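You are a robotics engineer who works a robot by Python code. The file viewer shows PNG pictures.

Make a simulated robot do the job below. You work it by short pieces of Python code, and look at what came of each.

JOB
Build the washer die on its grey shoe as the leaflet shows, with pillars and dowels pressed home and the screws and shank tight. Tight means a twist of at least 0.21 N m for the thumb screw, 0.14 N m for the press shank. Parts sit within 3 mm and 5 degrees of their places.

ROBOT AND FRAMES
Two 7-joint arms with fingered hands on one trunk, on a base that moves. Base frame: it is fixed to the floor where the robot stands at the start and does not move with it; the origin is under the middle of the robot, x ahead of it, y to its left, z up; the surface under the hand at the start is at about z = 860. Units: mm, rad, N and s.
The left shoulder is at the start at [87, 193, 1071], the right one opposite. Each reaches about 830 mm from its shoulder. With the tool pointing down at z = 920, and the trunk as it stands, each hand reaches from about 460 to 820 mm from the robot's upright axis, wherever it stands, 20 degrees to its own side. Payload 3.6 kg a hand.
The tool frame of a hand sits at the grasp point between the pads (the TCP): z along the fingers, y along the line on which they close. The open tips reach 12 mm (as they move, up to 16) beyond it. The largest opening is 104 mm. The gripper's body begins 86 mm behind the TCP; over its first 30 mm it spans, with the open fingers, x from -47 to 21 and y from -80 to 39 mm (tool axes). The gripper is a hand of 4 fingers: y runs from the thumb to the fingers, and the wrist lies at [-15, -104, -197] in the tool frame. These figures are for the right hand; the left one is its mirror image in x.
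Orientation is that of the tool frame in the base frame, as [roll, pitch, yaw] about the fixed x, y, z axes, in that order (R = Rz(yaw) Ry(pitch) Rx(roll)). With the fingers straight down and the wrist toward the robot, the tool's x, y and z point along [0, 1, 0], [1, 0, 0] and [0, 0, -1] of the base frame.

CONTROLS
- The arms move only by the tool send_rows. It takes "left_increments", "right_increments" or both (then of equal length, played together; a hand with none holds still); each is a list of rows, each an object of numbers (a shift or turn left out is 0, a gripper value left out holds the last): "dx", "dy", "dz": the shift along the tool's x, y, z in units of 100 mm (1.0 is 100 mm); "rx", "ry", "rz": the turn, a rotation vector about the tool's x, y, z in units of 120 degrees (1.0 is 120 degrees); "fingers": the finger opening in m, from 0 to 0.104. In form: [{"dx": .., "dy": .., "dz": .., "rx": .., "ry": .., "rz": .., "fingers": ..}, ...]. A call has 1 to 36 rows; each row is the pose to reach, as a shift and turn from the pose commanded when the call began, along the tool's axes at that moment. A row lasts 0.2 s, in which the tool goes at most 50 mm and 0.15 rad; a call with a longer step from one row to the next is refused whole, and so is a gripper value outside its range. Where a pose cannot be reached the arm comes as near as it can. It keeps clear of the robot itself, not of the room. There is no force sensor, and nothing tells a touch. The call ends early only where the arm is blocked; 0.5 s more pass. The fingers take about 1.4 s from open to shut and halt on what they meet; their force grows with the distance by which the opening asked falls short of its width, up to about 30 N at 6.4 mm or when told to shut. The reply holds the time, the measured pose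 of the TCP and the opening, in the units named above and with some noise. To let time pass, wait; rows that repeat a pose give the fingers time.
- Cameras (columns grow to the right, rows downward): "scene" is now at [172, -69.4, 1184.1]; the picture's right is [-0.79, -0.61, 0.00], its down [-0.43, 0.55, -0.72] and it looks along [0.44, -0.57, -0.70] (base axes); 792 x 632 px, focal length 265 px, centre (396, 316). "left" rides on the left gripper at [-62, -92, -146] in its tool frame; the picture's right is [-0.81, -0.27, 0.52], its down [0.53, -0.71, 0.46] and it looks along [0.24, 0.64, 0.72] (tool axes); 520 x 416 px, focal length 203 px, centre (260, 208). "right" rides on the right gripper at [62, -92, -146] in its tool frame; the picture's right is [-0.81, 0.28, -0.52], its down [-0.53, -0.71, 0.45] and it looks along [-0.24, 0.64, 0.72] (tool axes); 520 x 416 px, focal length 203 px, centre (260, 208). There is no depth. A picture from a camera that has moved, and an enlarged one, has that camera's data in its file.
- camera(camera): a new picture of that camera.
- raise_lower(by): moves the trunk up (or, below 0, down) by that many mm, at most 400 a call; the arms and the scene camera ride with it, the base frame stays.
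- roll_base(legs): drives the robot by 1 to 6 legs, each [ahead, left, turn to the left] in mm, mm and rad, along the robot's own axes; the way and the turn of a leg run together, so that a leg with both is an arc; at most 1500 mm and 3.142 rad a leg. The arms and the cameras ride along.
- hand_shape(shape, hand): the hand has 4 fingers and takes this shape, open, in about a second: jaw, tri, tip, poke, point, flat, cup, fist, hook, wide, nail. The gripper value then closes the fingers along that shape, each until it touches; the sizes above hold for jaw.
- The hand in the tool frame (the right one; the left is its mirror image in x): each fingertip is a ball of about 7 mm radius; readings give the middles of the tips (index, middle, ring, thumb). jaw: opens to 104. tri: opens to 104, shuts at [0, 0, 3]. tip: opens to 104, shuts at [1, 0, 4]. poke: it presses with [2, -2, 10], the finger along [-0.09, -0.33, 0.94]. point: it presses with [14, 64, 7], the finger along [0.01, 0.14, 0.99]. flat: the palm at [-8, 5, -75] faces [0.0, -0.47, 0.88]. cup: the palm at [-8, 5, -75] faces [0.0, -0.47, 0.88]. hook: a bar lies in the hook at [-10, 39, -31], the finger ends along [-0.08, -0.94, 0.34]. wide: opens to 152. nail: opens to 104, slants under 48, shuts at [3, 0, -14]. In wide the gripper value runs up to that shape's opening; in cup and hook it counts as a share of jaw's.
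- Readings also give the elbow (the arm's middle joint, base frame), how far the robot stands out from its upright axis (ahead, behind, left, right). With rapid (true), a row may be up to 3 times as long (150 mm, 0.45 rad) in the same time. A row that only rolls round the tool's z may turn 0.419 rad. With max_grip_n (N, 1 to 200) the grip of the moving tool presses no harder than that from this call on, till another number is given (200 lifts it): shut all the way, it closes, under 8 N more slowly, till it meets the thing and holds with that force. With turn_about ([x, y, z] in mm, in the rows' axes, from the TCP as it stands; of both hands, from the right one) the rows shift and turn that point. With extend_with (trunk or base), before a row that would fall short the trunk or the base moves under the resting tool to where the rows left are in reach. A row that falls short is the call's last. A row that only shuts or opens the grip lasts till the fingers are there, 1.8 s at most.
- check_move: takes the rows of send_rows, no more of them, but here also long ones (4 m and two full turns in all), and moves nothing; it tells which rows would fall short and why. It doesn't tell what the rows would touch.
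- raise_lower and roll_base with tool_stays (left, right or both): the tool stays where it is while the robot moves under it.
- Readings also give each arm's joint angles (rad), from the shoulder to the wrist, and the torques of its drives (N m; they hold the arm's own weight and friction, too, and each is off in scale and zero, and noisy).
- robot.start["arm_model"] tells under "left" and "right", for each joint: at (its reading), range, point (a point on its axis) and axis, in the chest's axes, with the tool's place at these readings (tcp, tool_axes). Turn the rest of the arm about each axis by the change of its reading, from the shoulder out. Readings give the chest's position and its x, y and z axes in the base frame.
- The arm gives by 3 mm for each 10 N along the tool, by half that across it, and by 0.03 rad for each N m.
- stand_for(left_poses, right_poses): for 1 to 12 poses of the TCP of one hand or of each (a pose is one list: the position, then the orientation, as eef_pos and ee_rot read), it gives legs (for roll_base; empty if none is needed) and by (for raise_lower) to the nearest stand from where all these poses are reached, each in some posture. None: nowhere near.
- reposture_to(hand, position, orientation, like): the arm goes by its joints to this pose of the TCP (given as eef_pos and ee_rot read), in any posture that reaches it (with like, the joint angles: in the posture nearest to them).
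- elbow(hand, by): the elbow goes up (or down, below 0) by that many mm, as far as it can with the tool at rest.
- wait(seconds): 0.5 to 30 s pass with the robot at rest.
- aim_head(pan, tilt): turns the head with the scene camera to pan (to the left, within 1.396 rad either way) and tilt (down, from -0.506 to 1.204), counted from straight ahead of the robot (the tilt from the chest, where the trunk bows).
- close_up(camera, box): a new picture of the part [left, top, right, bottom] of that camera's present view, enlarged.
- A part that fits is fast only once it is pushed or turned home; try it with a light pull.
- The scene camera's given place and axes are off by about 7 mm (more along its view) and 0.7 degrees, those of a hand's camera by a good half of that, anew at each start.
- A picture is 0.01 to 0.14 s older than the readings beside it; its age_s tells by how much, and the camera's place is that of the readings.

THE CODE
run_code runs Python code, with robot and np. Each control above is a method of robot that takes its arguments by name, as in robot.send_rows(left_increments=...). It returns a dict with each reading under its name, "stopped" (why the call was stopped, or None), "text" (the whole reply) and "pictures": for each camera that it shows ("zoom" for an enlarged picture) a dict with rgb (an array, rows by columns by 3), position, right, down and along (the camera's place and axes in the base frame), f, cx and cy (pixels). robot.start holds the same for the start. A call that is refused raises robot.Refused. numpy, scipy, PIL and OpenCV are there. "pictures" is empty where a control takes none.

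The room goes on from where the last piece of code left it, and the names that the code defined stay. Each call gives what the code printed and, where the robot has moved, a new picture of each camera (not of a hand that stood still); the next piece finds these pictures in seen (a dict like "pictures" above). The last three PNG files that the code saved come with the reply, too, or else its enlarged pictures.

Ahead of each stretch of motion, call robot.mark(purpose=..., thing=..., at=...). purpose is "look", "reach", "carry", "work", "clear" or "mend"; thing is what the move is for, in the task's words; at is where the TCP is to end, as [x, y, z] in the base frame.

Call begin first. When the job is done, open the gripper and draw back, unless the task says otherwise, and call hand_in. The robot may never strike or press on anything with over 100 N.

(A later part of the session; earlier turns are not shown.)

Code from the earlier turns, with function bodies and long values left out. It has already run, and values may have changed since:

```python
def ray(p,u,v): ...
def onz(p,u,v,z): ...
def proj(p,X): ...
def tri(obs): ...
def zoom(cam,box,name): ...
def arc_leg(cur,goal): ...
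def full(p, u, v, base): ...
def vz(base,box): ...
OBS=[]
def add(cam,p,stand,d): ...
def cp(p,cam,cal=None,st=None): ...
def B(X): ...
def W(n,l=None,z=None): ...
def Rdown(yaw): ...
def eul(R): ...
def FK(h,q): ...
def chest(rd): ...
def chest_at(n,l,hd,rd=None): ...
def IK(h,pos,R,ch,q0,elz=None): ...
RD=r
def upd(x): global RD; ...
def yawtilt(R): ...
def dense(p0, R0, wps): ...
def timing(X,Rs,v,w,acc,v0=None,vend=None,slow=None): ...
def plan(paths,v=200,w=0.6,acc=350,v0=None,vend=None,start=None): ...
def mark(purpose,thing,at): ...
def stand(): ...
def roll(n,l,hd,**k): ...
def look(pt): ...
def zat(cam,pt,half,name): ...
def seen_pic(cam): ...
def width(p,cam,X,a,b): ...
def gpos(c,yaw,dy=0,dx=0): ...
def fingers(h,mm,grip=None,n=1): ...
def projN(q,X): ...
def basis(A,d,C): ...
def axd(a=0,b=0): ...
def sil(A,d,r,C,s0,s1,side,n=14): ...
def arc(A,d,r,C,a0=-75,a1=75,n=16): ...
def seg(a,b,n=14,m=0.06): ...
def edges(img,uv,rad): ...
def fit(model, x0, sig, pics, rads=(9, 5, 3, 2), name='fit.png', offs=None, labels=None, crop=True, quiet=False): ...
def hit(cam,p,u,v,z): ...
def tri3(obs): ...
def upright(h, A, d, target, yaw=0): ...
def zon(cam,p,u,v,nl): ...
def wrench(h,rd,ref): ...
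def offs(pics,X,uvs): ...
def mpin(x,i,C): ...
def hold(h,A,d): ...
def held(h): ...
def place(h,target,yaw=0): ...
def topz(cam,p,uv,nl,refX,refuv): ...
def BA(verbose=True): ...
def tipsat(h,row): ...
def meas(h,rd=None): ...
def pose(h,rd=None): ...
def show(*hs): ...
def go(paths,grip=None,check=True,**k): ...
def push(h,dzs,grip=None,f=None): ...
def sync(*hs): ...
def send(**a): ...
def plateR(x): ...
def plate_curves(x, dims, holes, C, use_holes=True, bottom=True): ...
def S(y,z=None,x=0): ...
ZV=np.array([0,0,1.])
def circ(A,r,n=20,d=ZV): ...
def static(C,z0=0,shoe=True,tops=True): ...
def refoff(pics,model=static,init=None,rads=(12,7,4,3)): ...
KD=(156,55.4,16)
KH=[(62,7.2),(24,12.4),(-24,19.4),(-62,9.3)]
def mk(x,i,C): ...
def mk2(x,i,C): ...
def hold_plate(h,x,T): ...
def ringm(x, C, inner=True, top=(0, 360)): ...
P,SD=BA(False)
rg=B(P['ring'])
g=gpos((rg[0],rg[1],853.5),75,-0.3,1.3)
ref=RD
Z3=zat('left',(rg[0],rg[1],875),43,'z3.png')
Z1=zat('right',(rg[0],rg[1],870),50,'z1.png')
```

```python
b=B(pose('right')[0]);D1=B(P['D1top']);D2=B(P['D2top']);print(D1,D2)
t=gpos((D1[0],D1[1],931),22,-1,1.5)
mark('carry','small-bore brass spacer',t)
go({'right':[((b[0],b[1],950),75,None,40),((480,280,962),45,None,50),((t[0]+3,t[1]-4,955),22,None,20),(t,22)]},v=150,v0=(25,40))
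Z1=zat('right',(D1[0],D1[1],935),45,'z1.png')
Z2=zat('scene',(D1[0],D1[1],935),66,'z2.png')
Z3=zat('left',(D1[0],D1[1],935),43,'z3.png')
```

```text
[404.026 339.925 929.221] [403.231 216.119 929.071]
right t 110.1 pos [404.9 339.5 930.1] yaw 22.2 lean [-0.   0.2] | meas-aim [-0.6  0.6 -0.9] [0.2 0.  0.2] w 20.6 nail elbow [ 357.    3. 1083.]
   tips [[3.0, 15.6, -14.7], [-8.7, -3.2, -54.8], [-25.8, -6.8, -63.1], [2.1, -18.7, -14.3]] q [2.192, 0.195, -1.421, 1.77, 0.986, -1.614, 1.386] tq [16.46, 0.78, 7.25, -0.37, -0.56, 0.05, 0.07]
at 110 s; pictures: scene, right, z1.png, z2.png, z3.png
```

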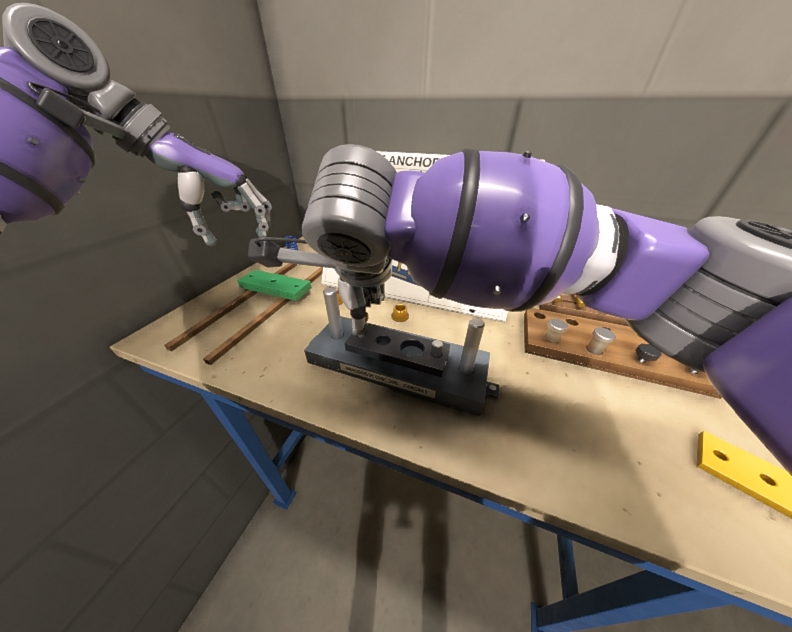

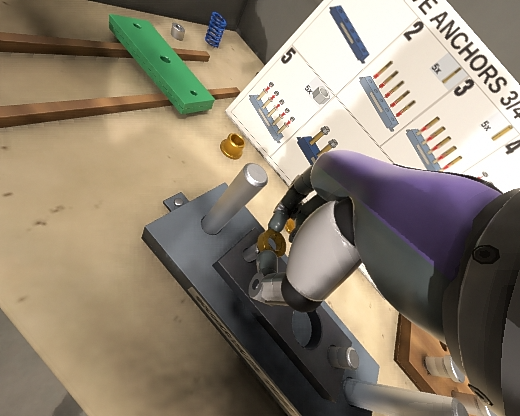

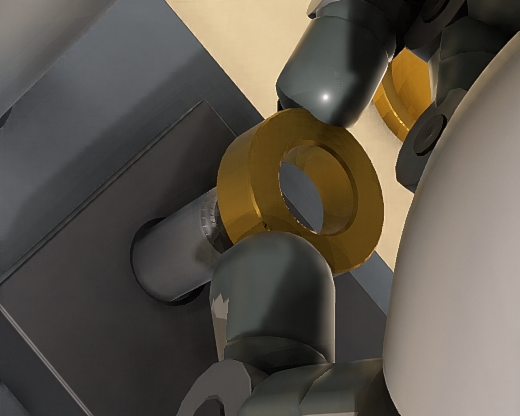

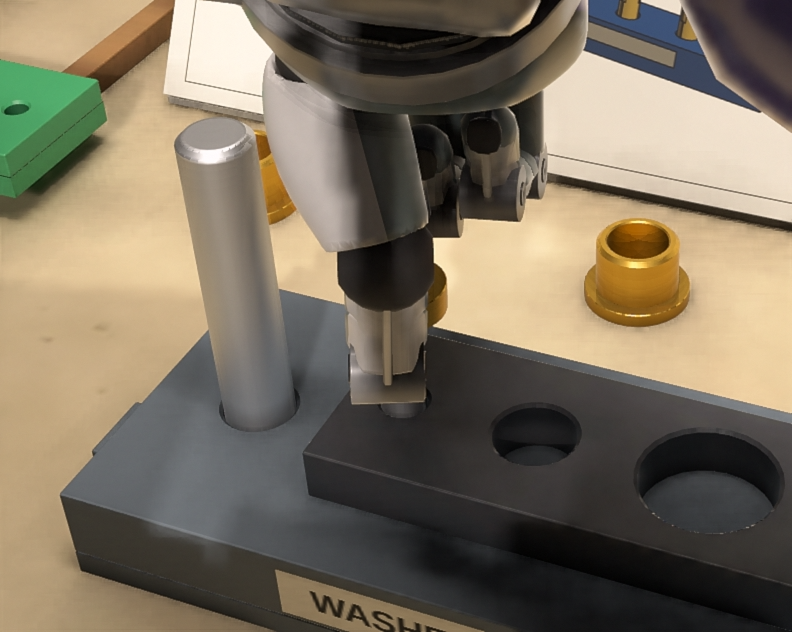

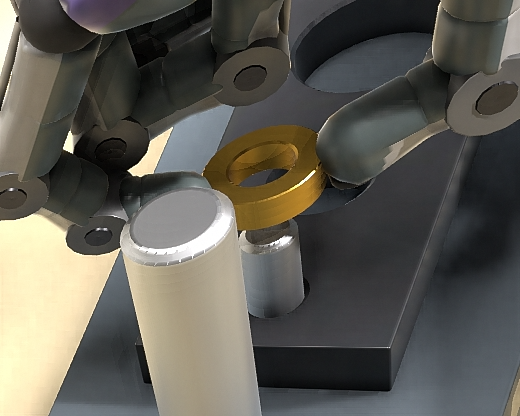

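```python
def static2(C):
    o=static(C)
    o+=plate_curves([403.5,277.9,906.9,-0.004,0,0],KD,KH[1:3],C,bottom=[])
    for D,r_ in ((D1,6),(D2,8)):
        A=np.array([403.6,D[1],907.]);o+=[sil(A,ZV,r_,C,3,19,1,8),sil(A,ZV,r_,C,3,19,-1,8),arc(A,ZV,r_+1.3,C,-90,90,10)]
    return o
pics=[('right',Z1),('scene',Z2),('left',Z3)]
of=refoff(pics,static2)
print(projN(cp(Z3,'left'),[B(P['P1top']),D1]),projN(cp(Z1,'right'),[[403.6,339.9,907]]))
A0=tri3([('right',Z1,318-of[0][0],189-of[0][1]),('left',Z3,263-of[2][0],164-of[2][1])])
def ringt(x,C,R_,r_,h,a=(-75,75)):
    A=np.array(x[:3]);d=axd(x[3],x[4]);return [circ(A,R_,28,d),circ(A,r_,20,d),arc(A-d*h,d,R_,C,*a)]
x=fit(lambda x,i,C: ringt(x,C,12,6.9,7.7),[*A0,0,0],[2,2,2,.1,.1],[pics[0],pics[2]],rads=(8,5,3,2),offs=[of[0],of[2]])
```

```text
right off [-0.6 -0.8] inl 41 / 48 sd [0.36 0.31]
scene off [-1.3  0.6] inl 125 / 182 sd [0.17 0.15]
left off [4.1 2.1] inl 80 / 114 sd [0.16 0.29]
[[171.324 214.375]
 [261.399 225.994]] [[169.16 262.08]]
tri [403.9 338.1 947.1] [[-2.2, 0.7], [-1.0, -1.1]]
fit [404.573 337.915 946.566   0.056  -0.036] sd [0.086 0.057 0.1   0.008 0.007] med px 0.52
at 110 s; pictures: fit.png
```

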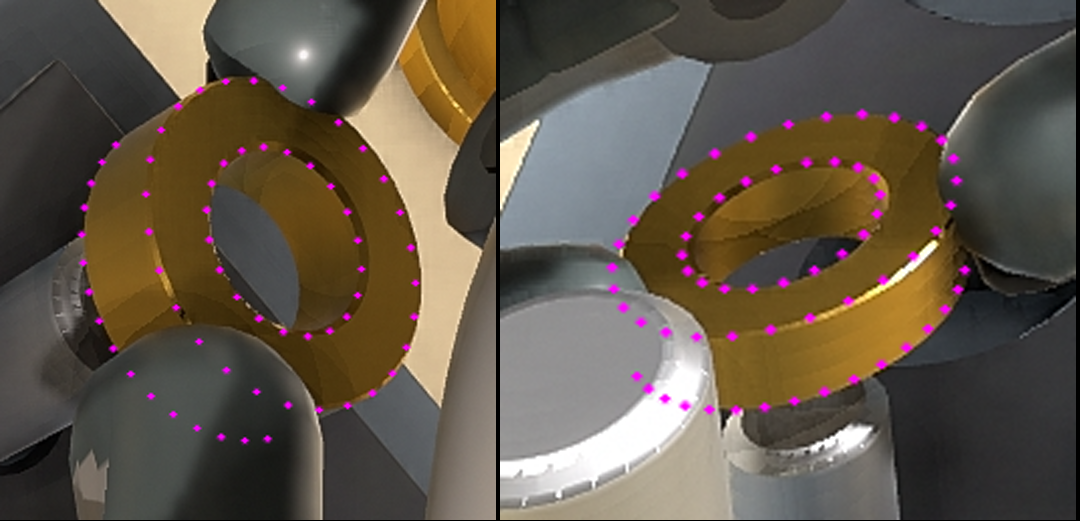

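```python
d=axd(x[3],x[4]);hold('right',x[:3]-d*7.8,d)
t,Rt=place('right',(403.8,339.9,932.5));ref=RD
mark('carry','small-bore brass spacer',t-[0,0,20])
go({'right':[(t,Rt,None,1),(t-[0,0,15],Rt)]},v=25,w=0.15)
print(held('right'),wrench('right',RD,ref))
Z3=zat('left',(D1[0],D1[1],925),43,'z3.png')
```

```text
in tool [-0.1 -1.5 -7.8] [-0.054  0.039 -0.998]
right t 111.7 pos [405.7 340.8 910.6] yaw 22.2 lean [ 3.  -1.6] | meas-aim [0.1 0.5 0.8] [0.4 0.2 0.1] w 19.7 nail elbow [ 360.    9. 1075.]
   tips [[3.0, 15.6, -14.7], [-8.8, -4.8, -53.4], [-24.9, -5.6, -61.8], [2.1, -18.7, -14.3]] q [2.171, 0.173, -1.475, 1.785, 0.908, -1.625, 1.414] tq [15.84, -0.18, 6.85, -0.62, -0.7, 0.1, 0.07]
(array([403.8, 339.9, 917.5]), array([0., 0., 1.])) (array([ 0.4,  2.8, -1.4]), array([-0.39, -0.19, -0.23]))
at 112 s; pictures: scene, right, z3.png
```

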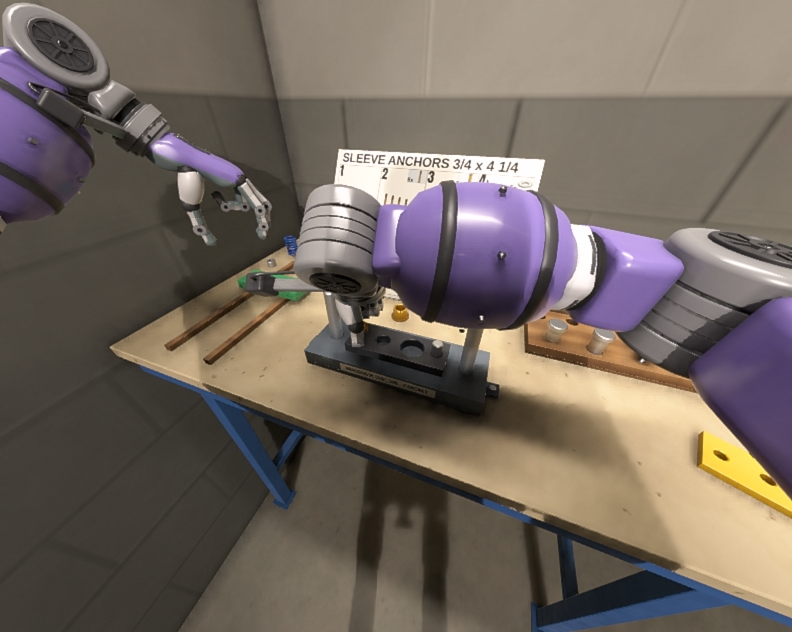

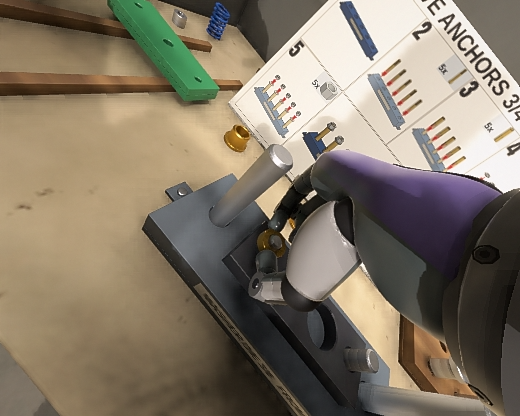

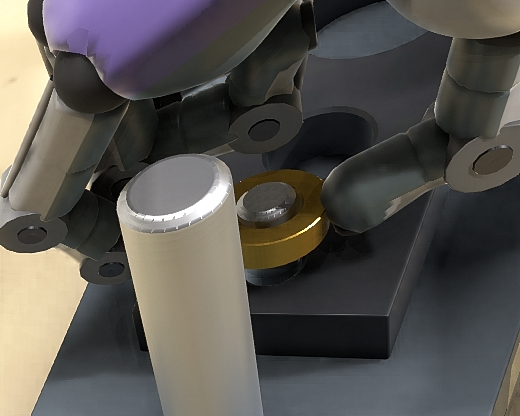

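```python
push('right',[-3,-6])
b=B(pose('right')[0])
mark('clear','small-bore brass spacer',(b[0],b[1],960))
fingers('right',34)
mark('reach','large die button',(322,-334,880))
go({'right':[((b[0],b[1]-3,1010),22,34,35),((360,-100,1020),10,40,120),((322,-333,950),0,44)]},v=240)
upd(robot.hand_shape(shape='tri',hand='right'))
Z1=zat('right',(322,-334,875),45,'z1.png')
Z2=zat('scene',(403,300,915),66,'z2.png')
Z3=zat('right',(370,-190,872),110,'z3.png')
```

```text
asked -6 went [-0.7 -0.3 -6.8]
right t 112.5 pos [405.  340.5 903.8] yaw 22.3 lean [ 3.3 -2.1] | meas-aim [-0.6  0.2  0. ] [-0.1 -0.   0.2] w 17.5 nail elbow [ 359.   11. 1073.]
   tips [[2.9, 16.0, -13.0], [-8.8, -4.8, -53.4], [-25.2, -6.7, -59.9], [2.1, -17.3, -15.3]] q [2.162, 0.169, -1.485, 1.785, 0.897, -1.625, 1.417] tq [15.87, 0.44, 6.75, -0.44, -0.75, 0.1, 0.05]
right t 113.9 pos [405.2 340.5 904.2] yaw 22.2 lean [ 3.4 -2.1] | meas-aim [-0.4  0.2  0.4] [-0.1 -0.1  0.1] w 33.6 nail elbow [ 361.   12. 1075.]
   tips [[1.4, 25.0, -12.5], [-9.4, -4.6, -48.3], [-24.7, -6.6, -55.9], [0.5, -25.1, -14.1]] q [2.162, 0.169, -1.485, 1.785, 0.897, -1.625, 1.417] tq [15.95, 0.01, 6.99, -0.4, -0.67, 0.05, 0.0]
right t 118.4 pos [ 320.9 -334.8  950.6] yaw 0.1 lean [0.2 0.2] | meas-aim [-1.1 -1.8  0.6] [ 0.2 -0.2  0.1] w 44.2 nail elbow [ -55. -339. 1050.]
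   tips [[2.8, 29.0, -13.8], [-9.0, -3.5, -46.9], [-24.7, -6.6, -55.9], [1.4, -29.5, -15.3]] q [2.33, 2.271, -1.356, 2.077, 1.609, -1.269, 0.061] tq [-2.35, -2.05, 6.72, -0.55, -0.05, 0.56, 0.06]
at 120 s; pictures: scene, right, z1.png, z2.png, z3.png
```

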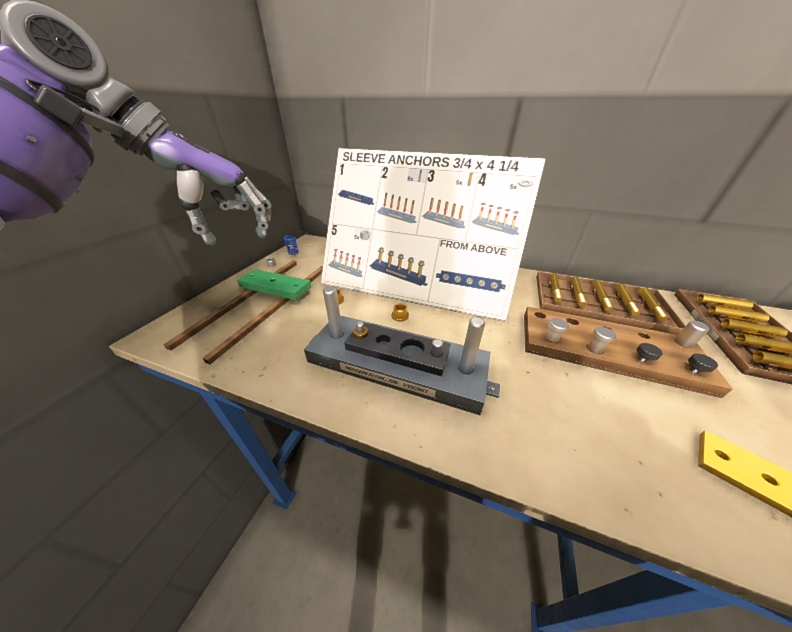

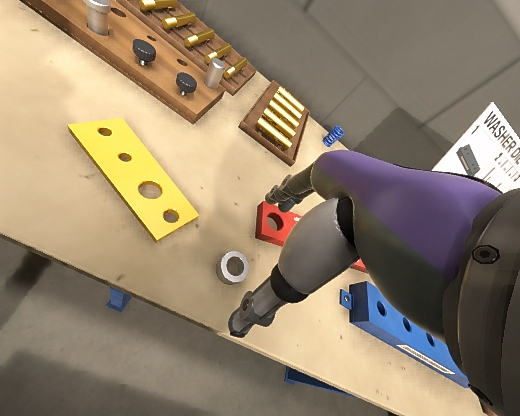

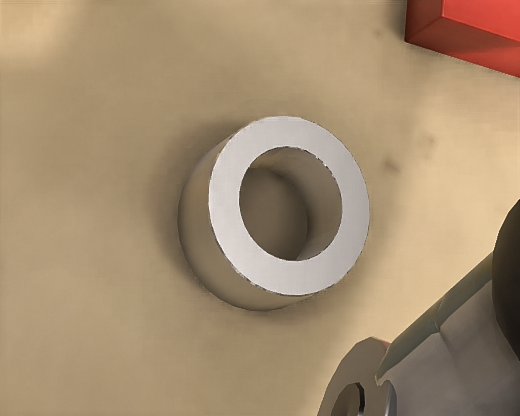

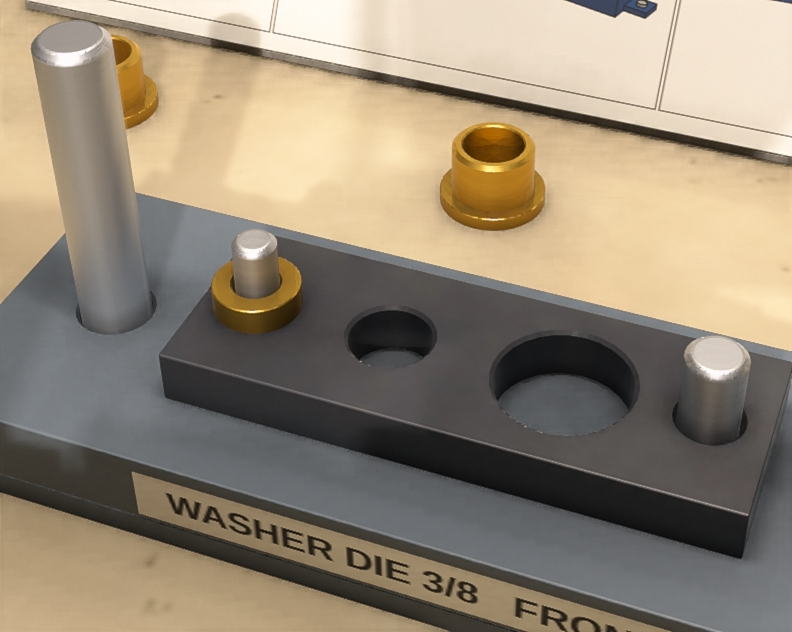

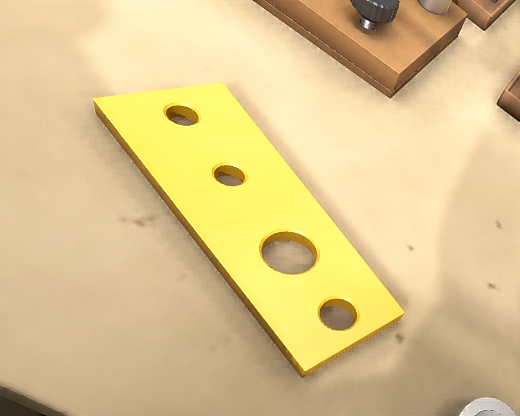

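```python
add('right',Z1,2,dict(btnL=(290,205)))
OBS[:]=[o for o in OBS if o[3] not in ('yFR','yBR','yBL')]
add('right',Z3,2,dict(y1=(181.5,115),y2=(229,175),y3=(289.5,252),y4=(338,314)))
ZY=Z3
ZY2=zoom('scene',[660,410,792,516],'z2.png')
P,SD=BA(False)
for n in ['btnL','y1','y2','y3','y4']: print(n,np.round(B(P[n]),1),np.round(SD[n],1))
bl=hit('right',Z1,290,205,877.3);print(bl)
xr=fit(lambda x,i,C: ringm([x[0],x[1],861.3+x[4],x[2],x[3],x[4]],C),[bl[0],bl[1],18,11,16],[3,3,2,2,2],[('right',Z1)],rads=(10,6,4,3,2))
```

```text
scene [ 4.   5.3  0.1 -5.6 10.  -1.5] sd [0.6 1.  0.9 1.6 1.1 0.9]
left [ 0.3 -1.3  4.  -1.2 -8.8  0.6] sd [1.  0.9 1.1 1.8 2.  1.3]
right [-4.2  0.1  2.9 -5.1  3.1 -3.6] sd [0.9 1.  1.2 1.7 2.1 1.5]
rms 0.6003464382296596 [('left', 'bush2', [-3.0, -0.8]), ('scene', 'kBR', [-3.1, -0.7])]
btnL [ 324.1 -338.5  878.2] [0.9 1.4 1.7]
y1 [ 391.5 -135.2  873. ] [0.8 1.1 1.5]
y2 [ 376.2 -169.6  873. ] [0.7 1.  1.5]
y3 [ 356.7 -213.4  873.2] [0.7 1.  1.5]
y4 [ 341.8 -247.9  872.7] [0.7 1.1 1.5]
[ 324.525 -339.181  877.3  ]
fit [ 324.862 -339.137   17.714   11.356   16.649] sd [0.102 0.081 0.058 0.053 0.24 ] med px 0.22
at 120 s; pictures: z2.png, fit.png
```

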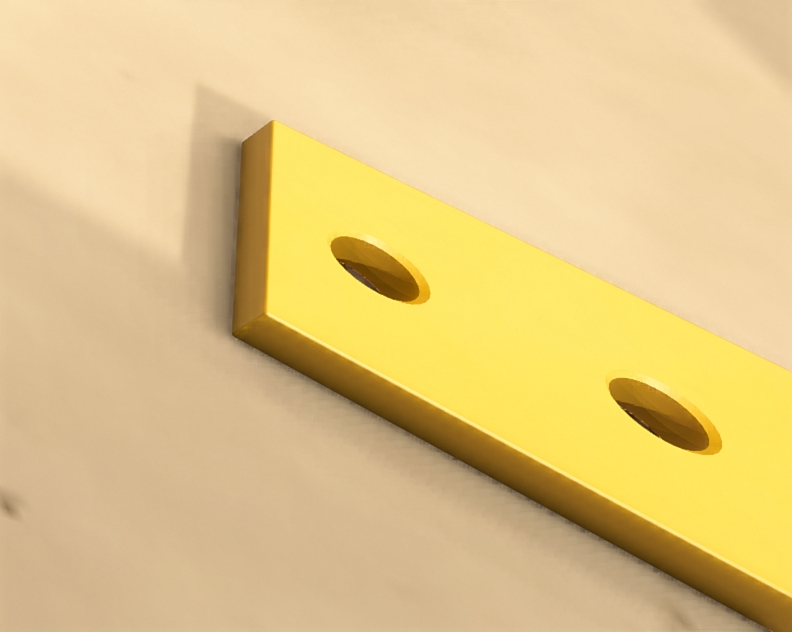

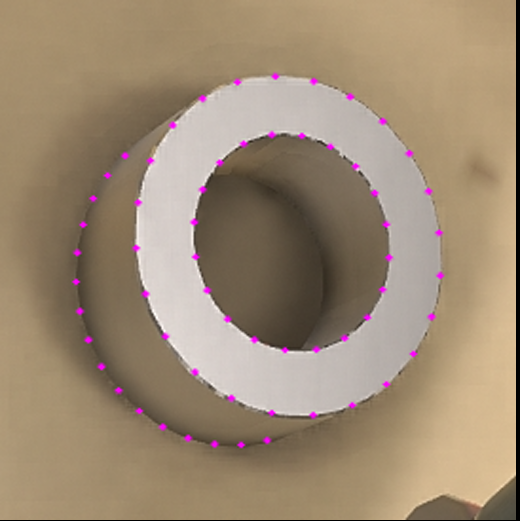

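```python
g=gpos((324.4,-338.4,878),0,0.5)
mark('reach','large die button',g)
go({'right':[((g[0],g[1],905),0,52,15),(g,0,50)]},v=110)
fingers('right',0,grip=9)
b=B(pose('right')[0]);K3=S(-24,907)+[.2,.1,0];K2=S(24,907)+[.2,.1,0]
t=gpos((K3[0],K3[1],936),20,0.5)
mark('carry','large die button',t)
go({'right':[((b[0],b[1]+10,990),0,None,70),((335,150,1005),15,None,70),((t[0]-8,t[1],985),20,None,35),(t,20)]},v=220,v0=(10,60))
Z1=zat('right',(K3[0],K3[1],920),50,'z1.png')
Z2=zat('scene',(K3[0],K3[1],920),66,'z2.png')
Z3=zat('left',(K3[0],K3[1],920),43,'z3.png')
```

```text
right t 121.0 pos [ 323.2 -339.6  878.9] yaw 0.1 lean [0.2 0.1] | meas-aim [-0.7 -1.2  0.9] [ 0.1 -0.2  0.1] w 53.7 tri elbow [ -66. -331. 1036.]
   tips [[9.5, 32.0, 4.2], [-9.2, 31.9, 4.4], [-24.9, -7.0, -55.0], [-0.1, -36.2, 2.2]] q [2.358, 2.323, -1.606, 2.089, 1.501, -1.075, 0.021] tq [-2.59, -2.65, 6.51, -0.15, 0.0, 0.69, -0.01]
right t 122.7 pos [ 323.5 -339.7  878.7] yaw 0.1 lean [0.2 0.1] | meas-aim [-0.4 -1.3  0.7] [ 0.1 -0.2  0.1] w 30.3 tri elbow [ -67. -332. 1034.]
   tips [[7.6, 21.0, 4.1], [-8.3, 20.5, 3.0], [-25.3, -7.0, -60.3], [0.1, -23.1, 3.2]] q [2.356, 2.323, -1.606, 2.087, 1.501, -1.075, 0.021] tq [-2.0, -2.01, 6.91, -0.05, 0.01, 0.75, 0.03]
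Traceback (most recent call last):
  File "code66", line 8, in <module>
    go({'right':[((b[0],b[1]+10,990),0,None,70),((335,150,1005),15,None,70),((t[0]-8,t[1],985),20,None,35),(t,20)]},v=220,v0=(10,60))
    ~~^^^^^^^^^^^^^^^^^^^^^^^^^^^^^^^^^^^^^^^^^^^^^^^^^^^^^^^^^^^^^^^^^^^^^^^^^^^^^^^^^^^^^^^^^^^^^^^^^^^^^^^^^^^^^^^^^^^^^^^^^^^^^^^
  File "code42", line 34, in go
    if 'every row is in reach' not in t or 'short' in t: raise RuntimeError(t)
                                                         ^^^^^^^^^^^^^^^^^^^^^
RuntimeError: right hand would fall short: row 9, 10, 11, 12, 13, 14, 15, 16, 17 (row 9: joint 4 at its end (1 is at the shoulder); short by 23.0 mm and 0.017 rad; another posture of the arm reaches the last pose; with extend_with the robot looks for a place from which the rows are in reach)
right fingertips at the last pose, as now bent (base frame): [[434.0, -244.0, 933.0], [423.0, -255.0, 932.0], [392.0, -250.0, 996.0], [396.0, -220.0, 933.0]]
at 123 s; pictures: scene, right
```

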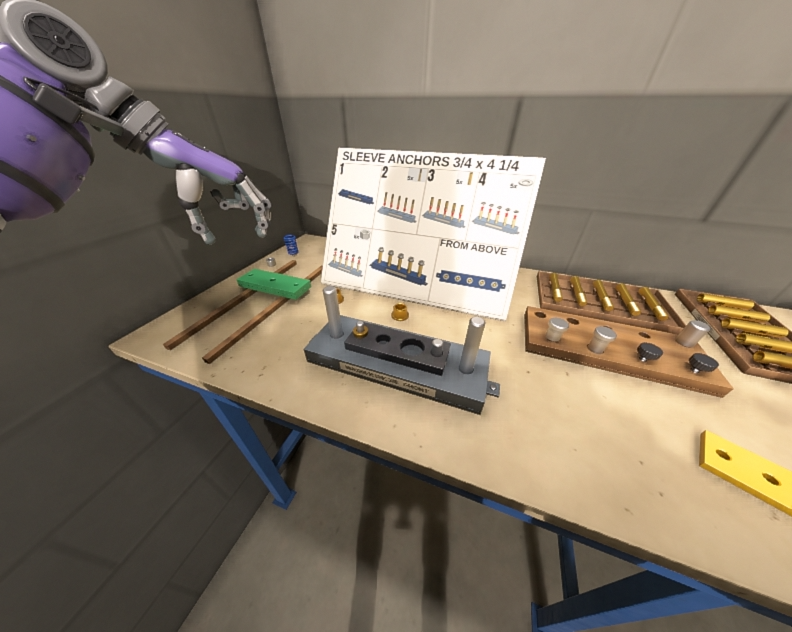

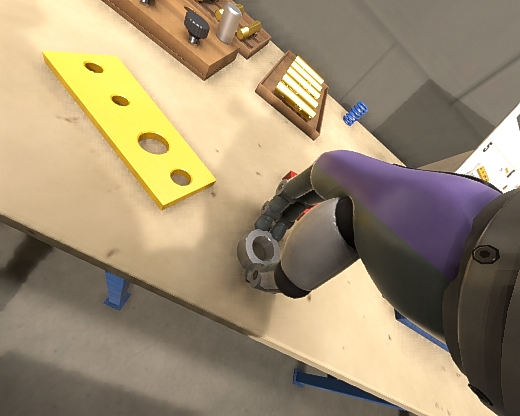

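```python
go({'right':[((b[0]+25,b[1]+20,990),0,None,70),((410,-60,1020),8,None,90),((t[0]+5,t[1]-3,1018),20,None,40),(t,20)]},v=220,v0=(10,60))
Z1=zat('right',(K3[0],K3[1],920),50,'z1.png')
Z2=zat('scene',(K3[0],K3[1],920),66,'z2.png')
Z3=zat('left',(K3[0],K3[1],920),43,'z3.png')
```

```text
right t 127.3 pos [401.9 253.4 934.9] yaw 20.1 lean [0.3 0.2] | meas-aim [-1.1 -0.2 -1.1] [ 0.2 -0.3  0.1] w 29.6 tri elbow [ 364.  -78. 1086.]
   tips [[10.1, 19.8, 4.4], [-8.3, 20.5, 3.0], [-25.9, -4.6, -66.5], [0.1, -23.1, 3.2]] q [2.194, 0.459, -1.396, 2.056, 1.028, -1.656, 1.435] tq [15.18, -0.31, 6.79, -0.68, -0.74, 0.16, 0.05]
at 127 s; pictures: scene, right, z1.png, z2.png, z3.png
```

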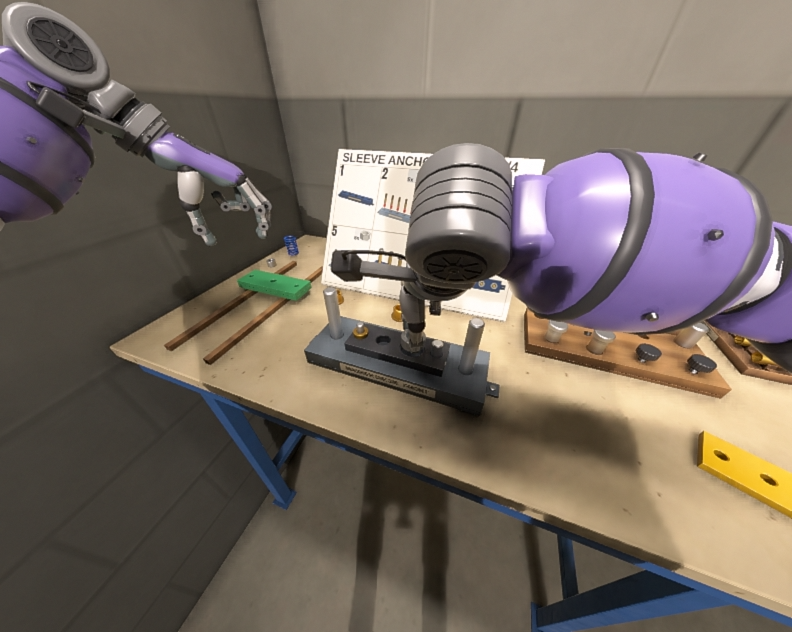

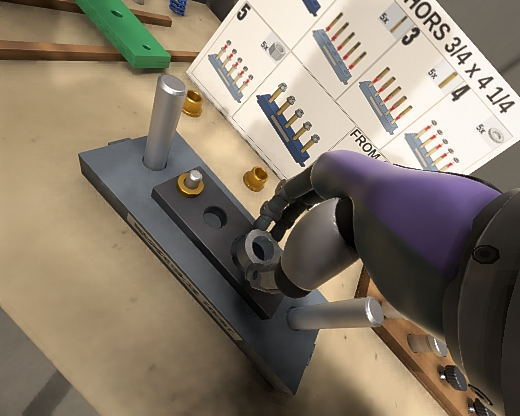

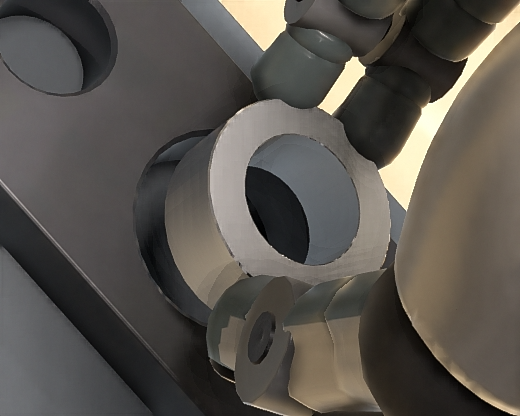

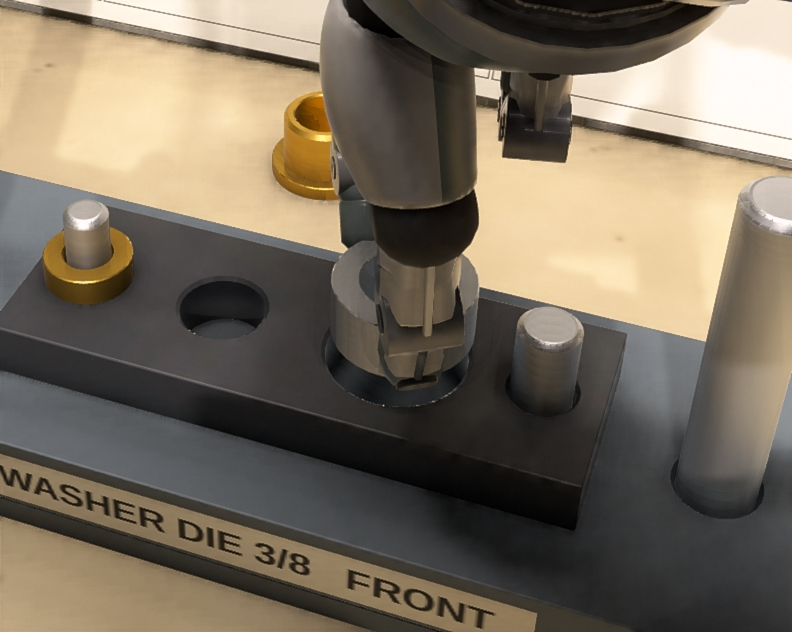

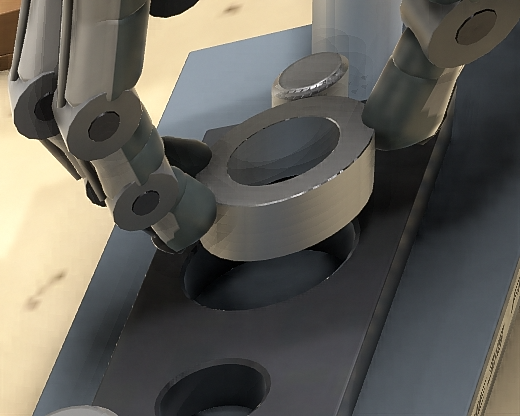

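```python
def static3(C):
    return plate_curves([403.5,277.9,906.9,-0.004,0,0],KD,KH[1:3],C,bottom=[0])+[circ(np.array([403.5,277.9+y,906.9]),r_,30) for y,r_ in KH[1:3]]+static(C,shoe=True)
pics=[('right',Z1),('scene',Z2),('left',Z3)]
of=refoff(pics,static3)
print(projN(cp(Z3,'left'),[[403.5,253.9,906.9]]),(272,258))
A0=tri3([('right',Z1,303-of[0][0],199-of[0][1]),('left',Z3,284-of[2][0],151-of[2][1])])
def mb(x,i,C):
    if i==1:
        A=np.array(x[:3]);d=axd(x[3],x[4]);return [arc(A-d*15.5,d,17.9,C,-90,-35,8),arc(A-d*15.5,d,17.9,C,45,90,8),sil(A,d,17.9,C,-14,-2,1,6),sil(A,d,17.9,C,-14,-2,-1,6)]
    return ringt(x,C,17.7,11.3,15.5)
x=fit(mb,[*A0,0,0],[2,2,2,.1,.1],pics,rads=(8,5,3,2),offs=of)
```

```text
right off [ 0. -2.] inl 47 / 72 sd [0.33 0.37]
scene off [0.5 0.3] inl 146 / 216 sd [0.25 0.14]
left off [4.6 1.4] inl 95 / 131 sd [0.19 0.21]
[[262.091 253.173]] (272, 258)
tri [400.1 251.9 934.5] [[-1.1, 0.5], [-0.7, -0.5]]
fit [400.6   251.829 934.313   0.007   0.017] sd [0.069 0.057 0.076 0.006 0.005] med px 0.50
at 127 s; pictures: fit.png
```

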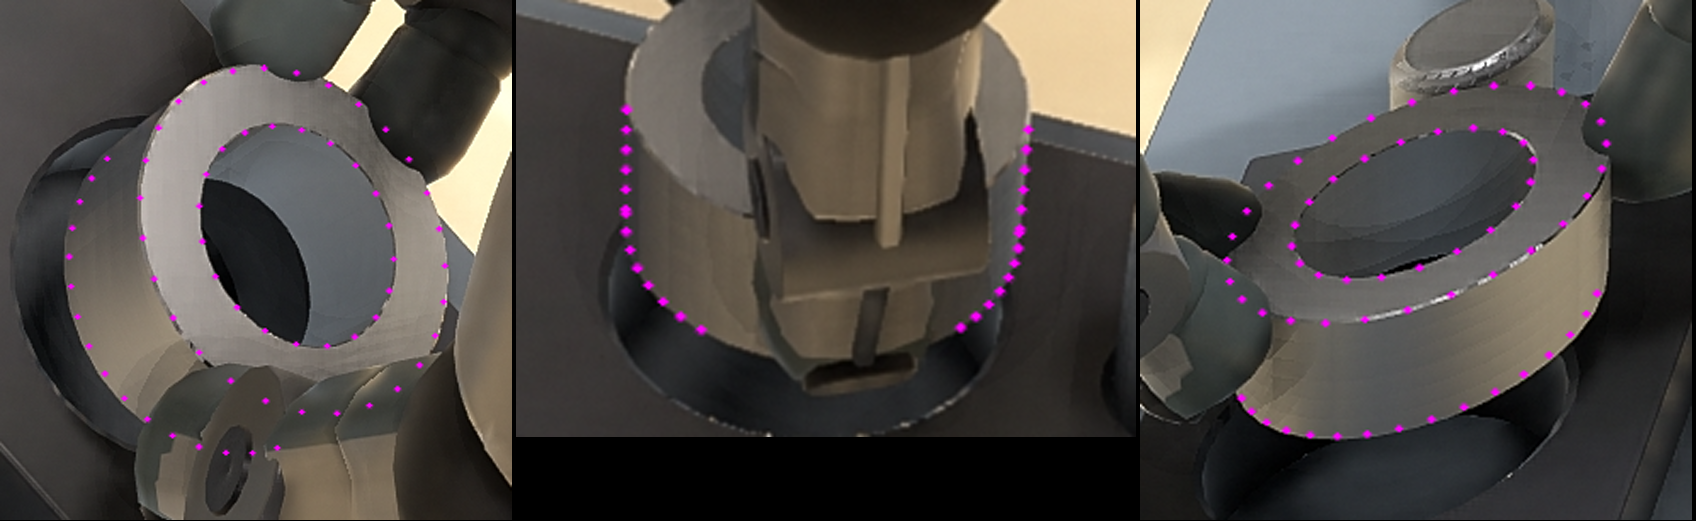

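```python
xb=x
def mk(x,i,C): return plate_curves([x[0],x[1],906.9,x[2],0,0],KD,[],C,bottom=[])+[circ(np.array([x[0]-y*x[2],x[1]+y,906.9]),r_,30) for y,r_ in [(24,x[3]),(-24,x[4])]]
xk=fit(mk,[403.5,277.9,-.004,12.4,19.4],[2,2,.01,.5,.5],pics,rads=(6,4,3,2),offs=of)
```

```text
fit [403.465 277.668  -0.003  12.176  19.351] sd [0.043 0.051 0.001 0.056 0.057] med px 0.48
at 127 s; pictures: fit.png
```

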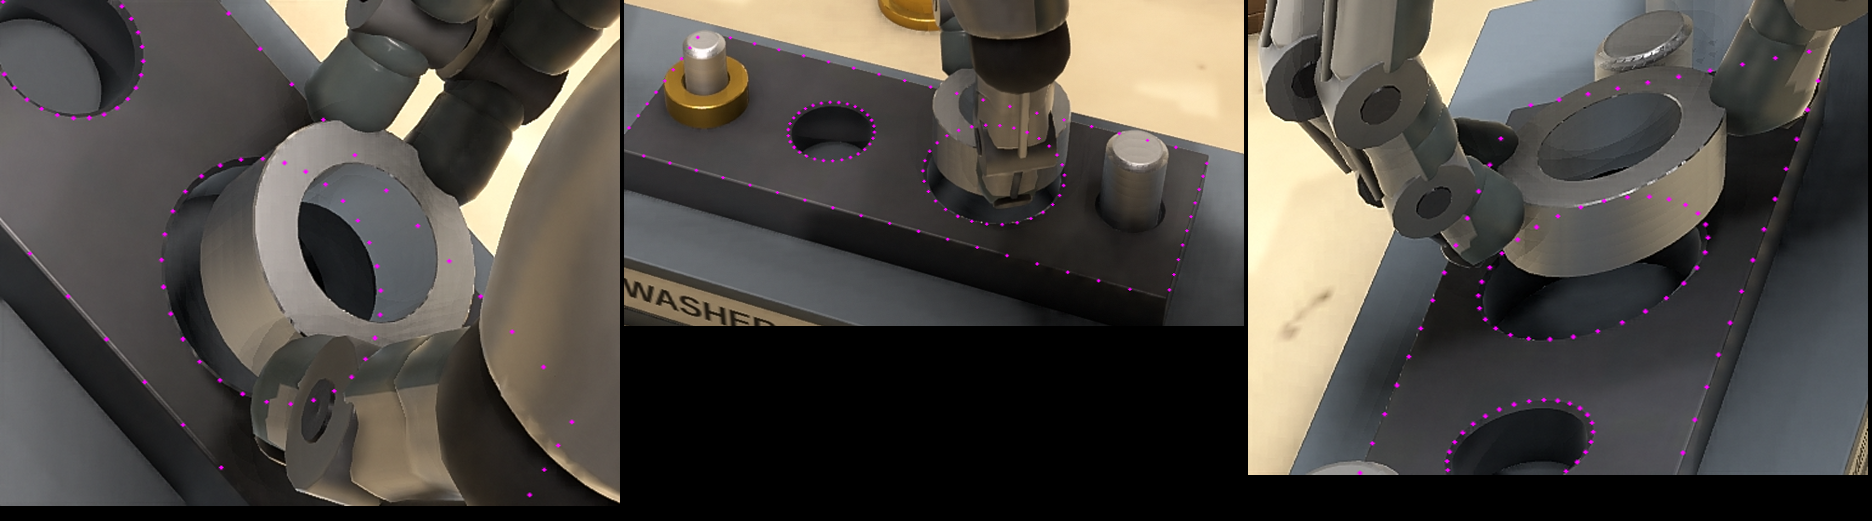

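```python
d=axd(xb[3],xb[4]);hold('right',xb[:3]-d*16,d)
t,Rt=place('right',(403.4,253.7,910));ref=RD
mark('carry','large die button',t-[0,0,10])
go({'right':[(t,Rt,None,1),(t-[0,0,10],Rt)]},v=22,w=0.15)
print(held('right'),wrench('right',RD,ref))
Z3=zat('left',(K3[0],K3[1],912),43,'z3.png')
```

```text
in tool [-1.1 -3.  17.7] [ 0.013  0.012 -1.   ]
right t 128.8 pos [404.  254.7 918.5] yaw 20.1 lean [0.5 0.8] | meas-aim [-1.8 -0.8  0.8] [-0.2 -0.1  0.1] w 29.3 tri elbow [ 365.  -78. 1072.]
   tips [[10.1, 19.8, 4.4], [-9.2, 19.2, 3.8], [-25.9, -4.6, -66.5], [0.1, -23.1, 3.2]] q [2.157, 0.464, -1.419, 2.063, 0.974, -1.63, 1.447] tq [14.44, -0.88, 6.35, -0.7, -0.62, 0.34, 0.04]
(array([403.4, 253.7, 900. ]), array([-0.,  0.,  1.])) (array([ 0.2,  1.6, -1.6]), array([-0.11,  0.02, -0.01]))
at 129 s; pictures: scene, right, z3.png
```

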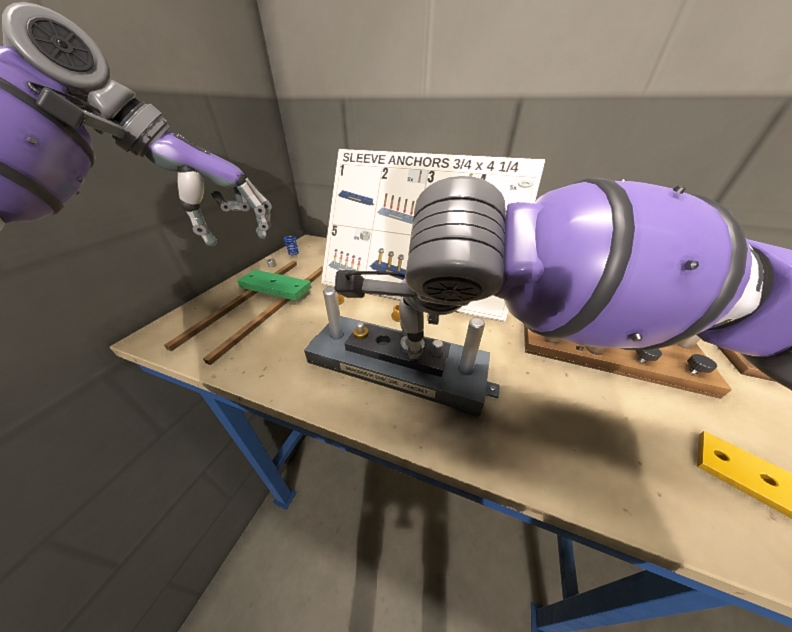

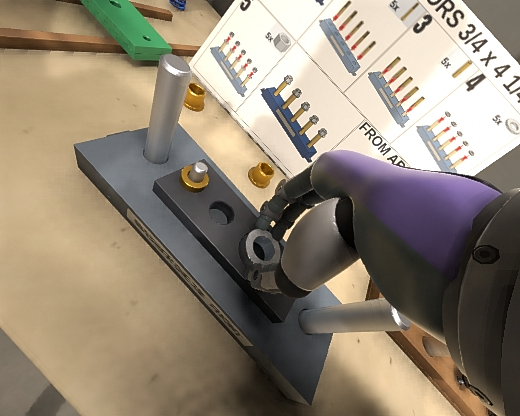

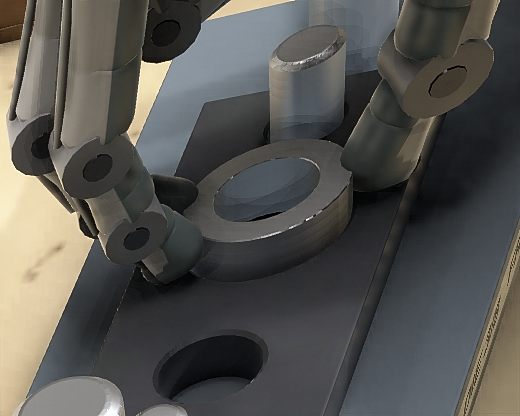

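```python
b=B(pose('right')[0])
mark('clear','large die button',(b[0],b[1],925))
fingers('right',44)
Z3=zat('left',(K3[0],K3[1],912),43,'z3.png')
Z1=zat('right',(K3[0],K3[1],912),50,'z1.png')
```

```text
right t 130.3 pos [405.7 254.7 917.1] yaw 20.1 lean [0.5 0.8] | meas-aim [-0.1 -0.8 -0.6] [-0.2 -0.1  0.1] w 44.7 tri elbow [ 365.  -77. 1072.]
   tips [[7.4, 29.3, 4.5], [-8.1, 29.8, 3.8], [-24.7, -6.8, -55.5], [-0.2, -30.5, 3.1]] q [2.155, 0.463, -1.421, 2.061, 0.972, -1.63, 1.447] tq [14.92, 0.57, 6.68, -0.76, -0.63, 0.11, 0.0]
at 130 s; pictures: scene, right, z3.png, z1.png
```

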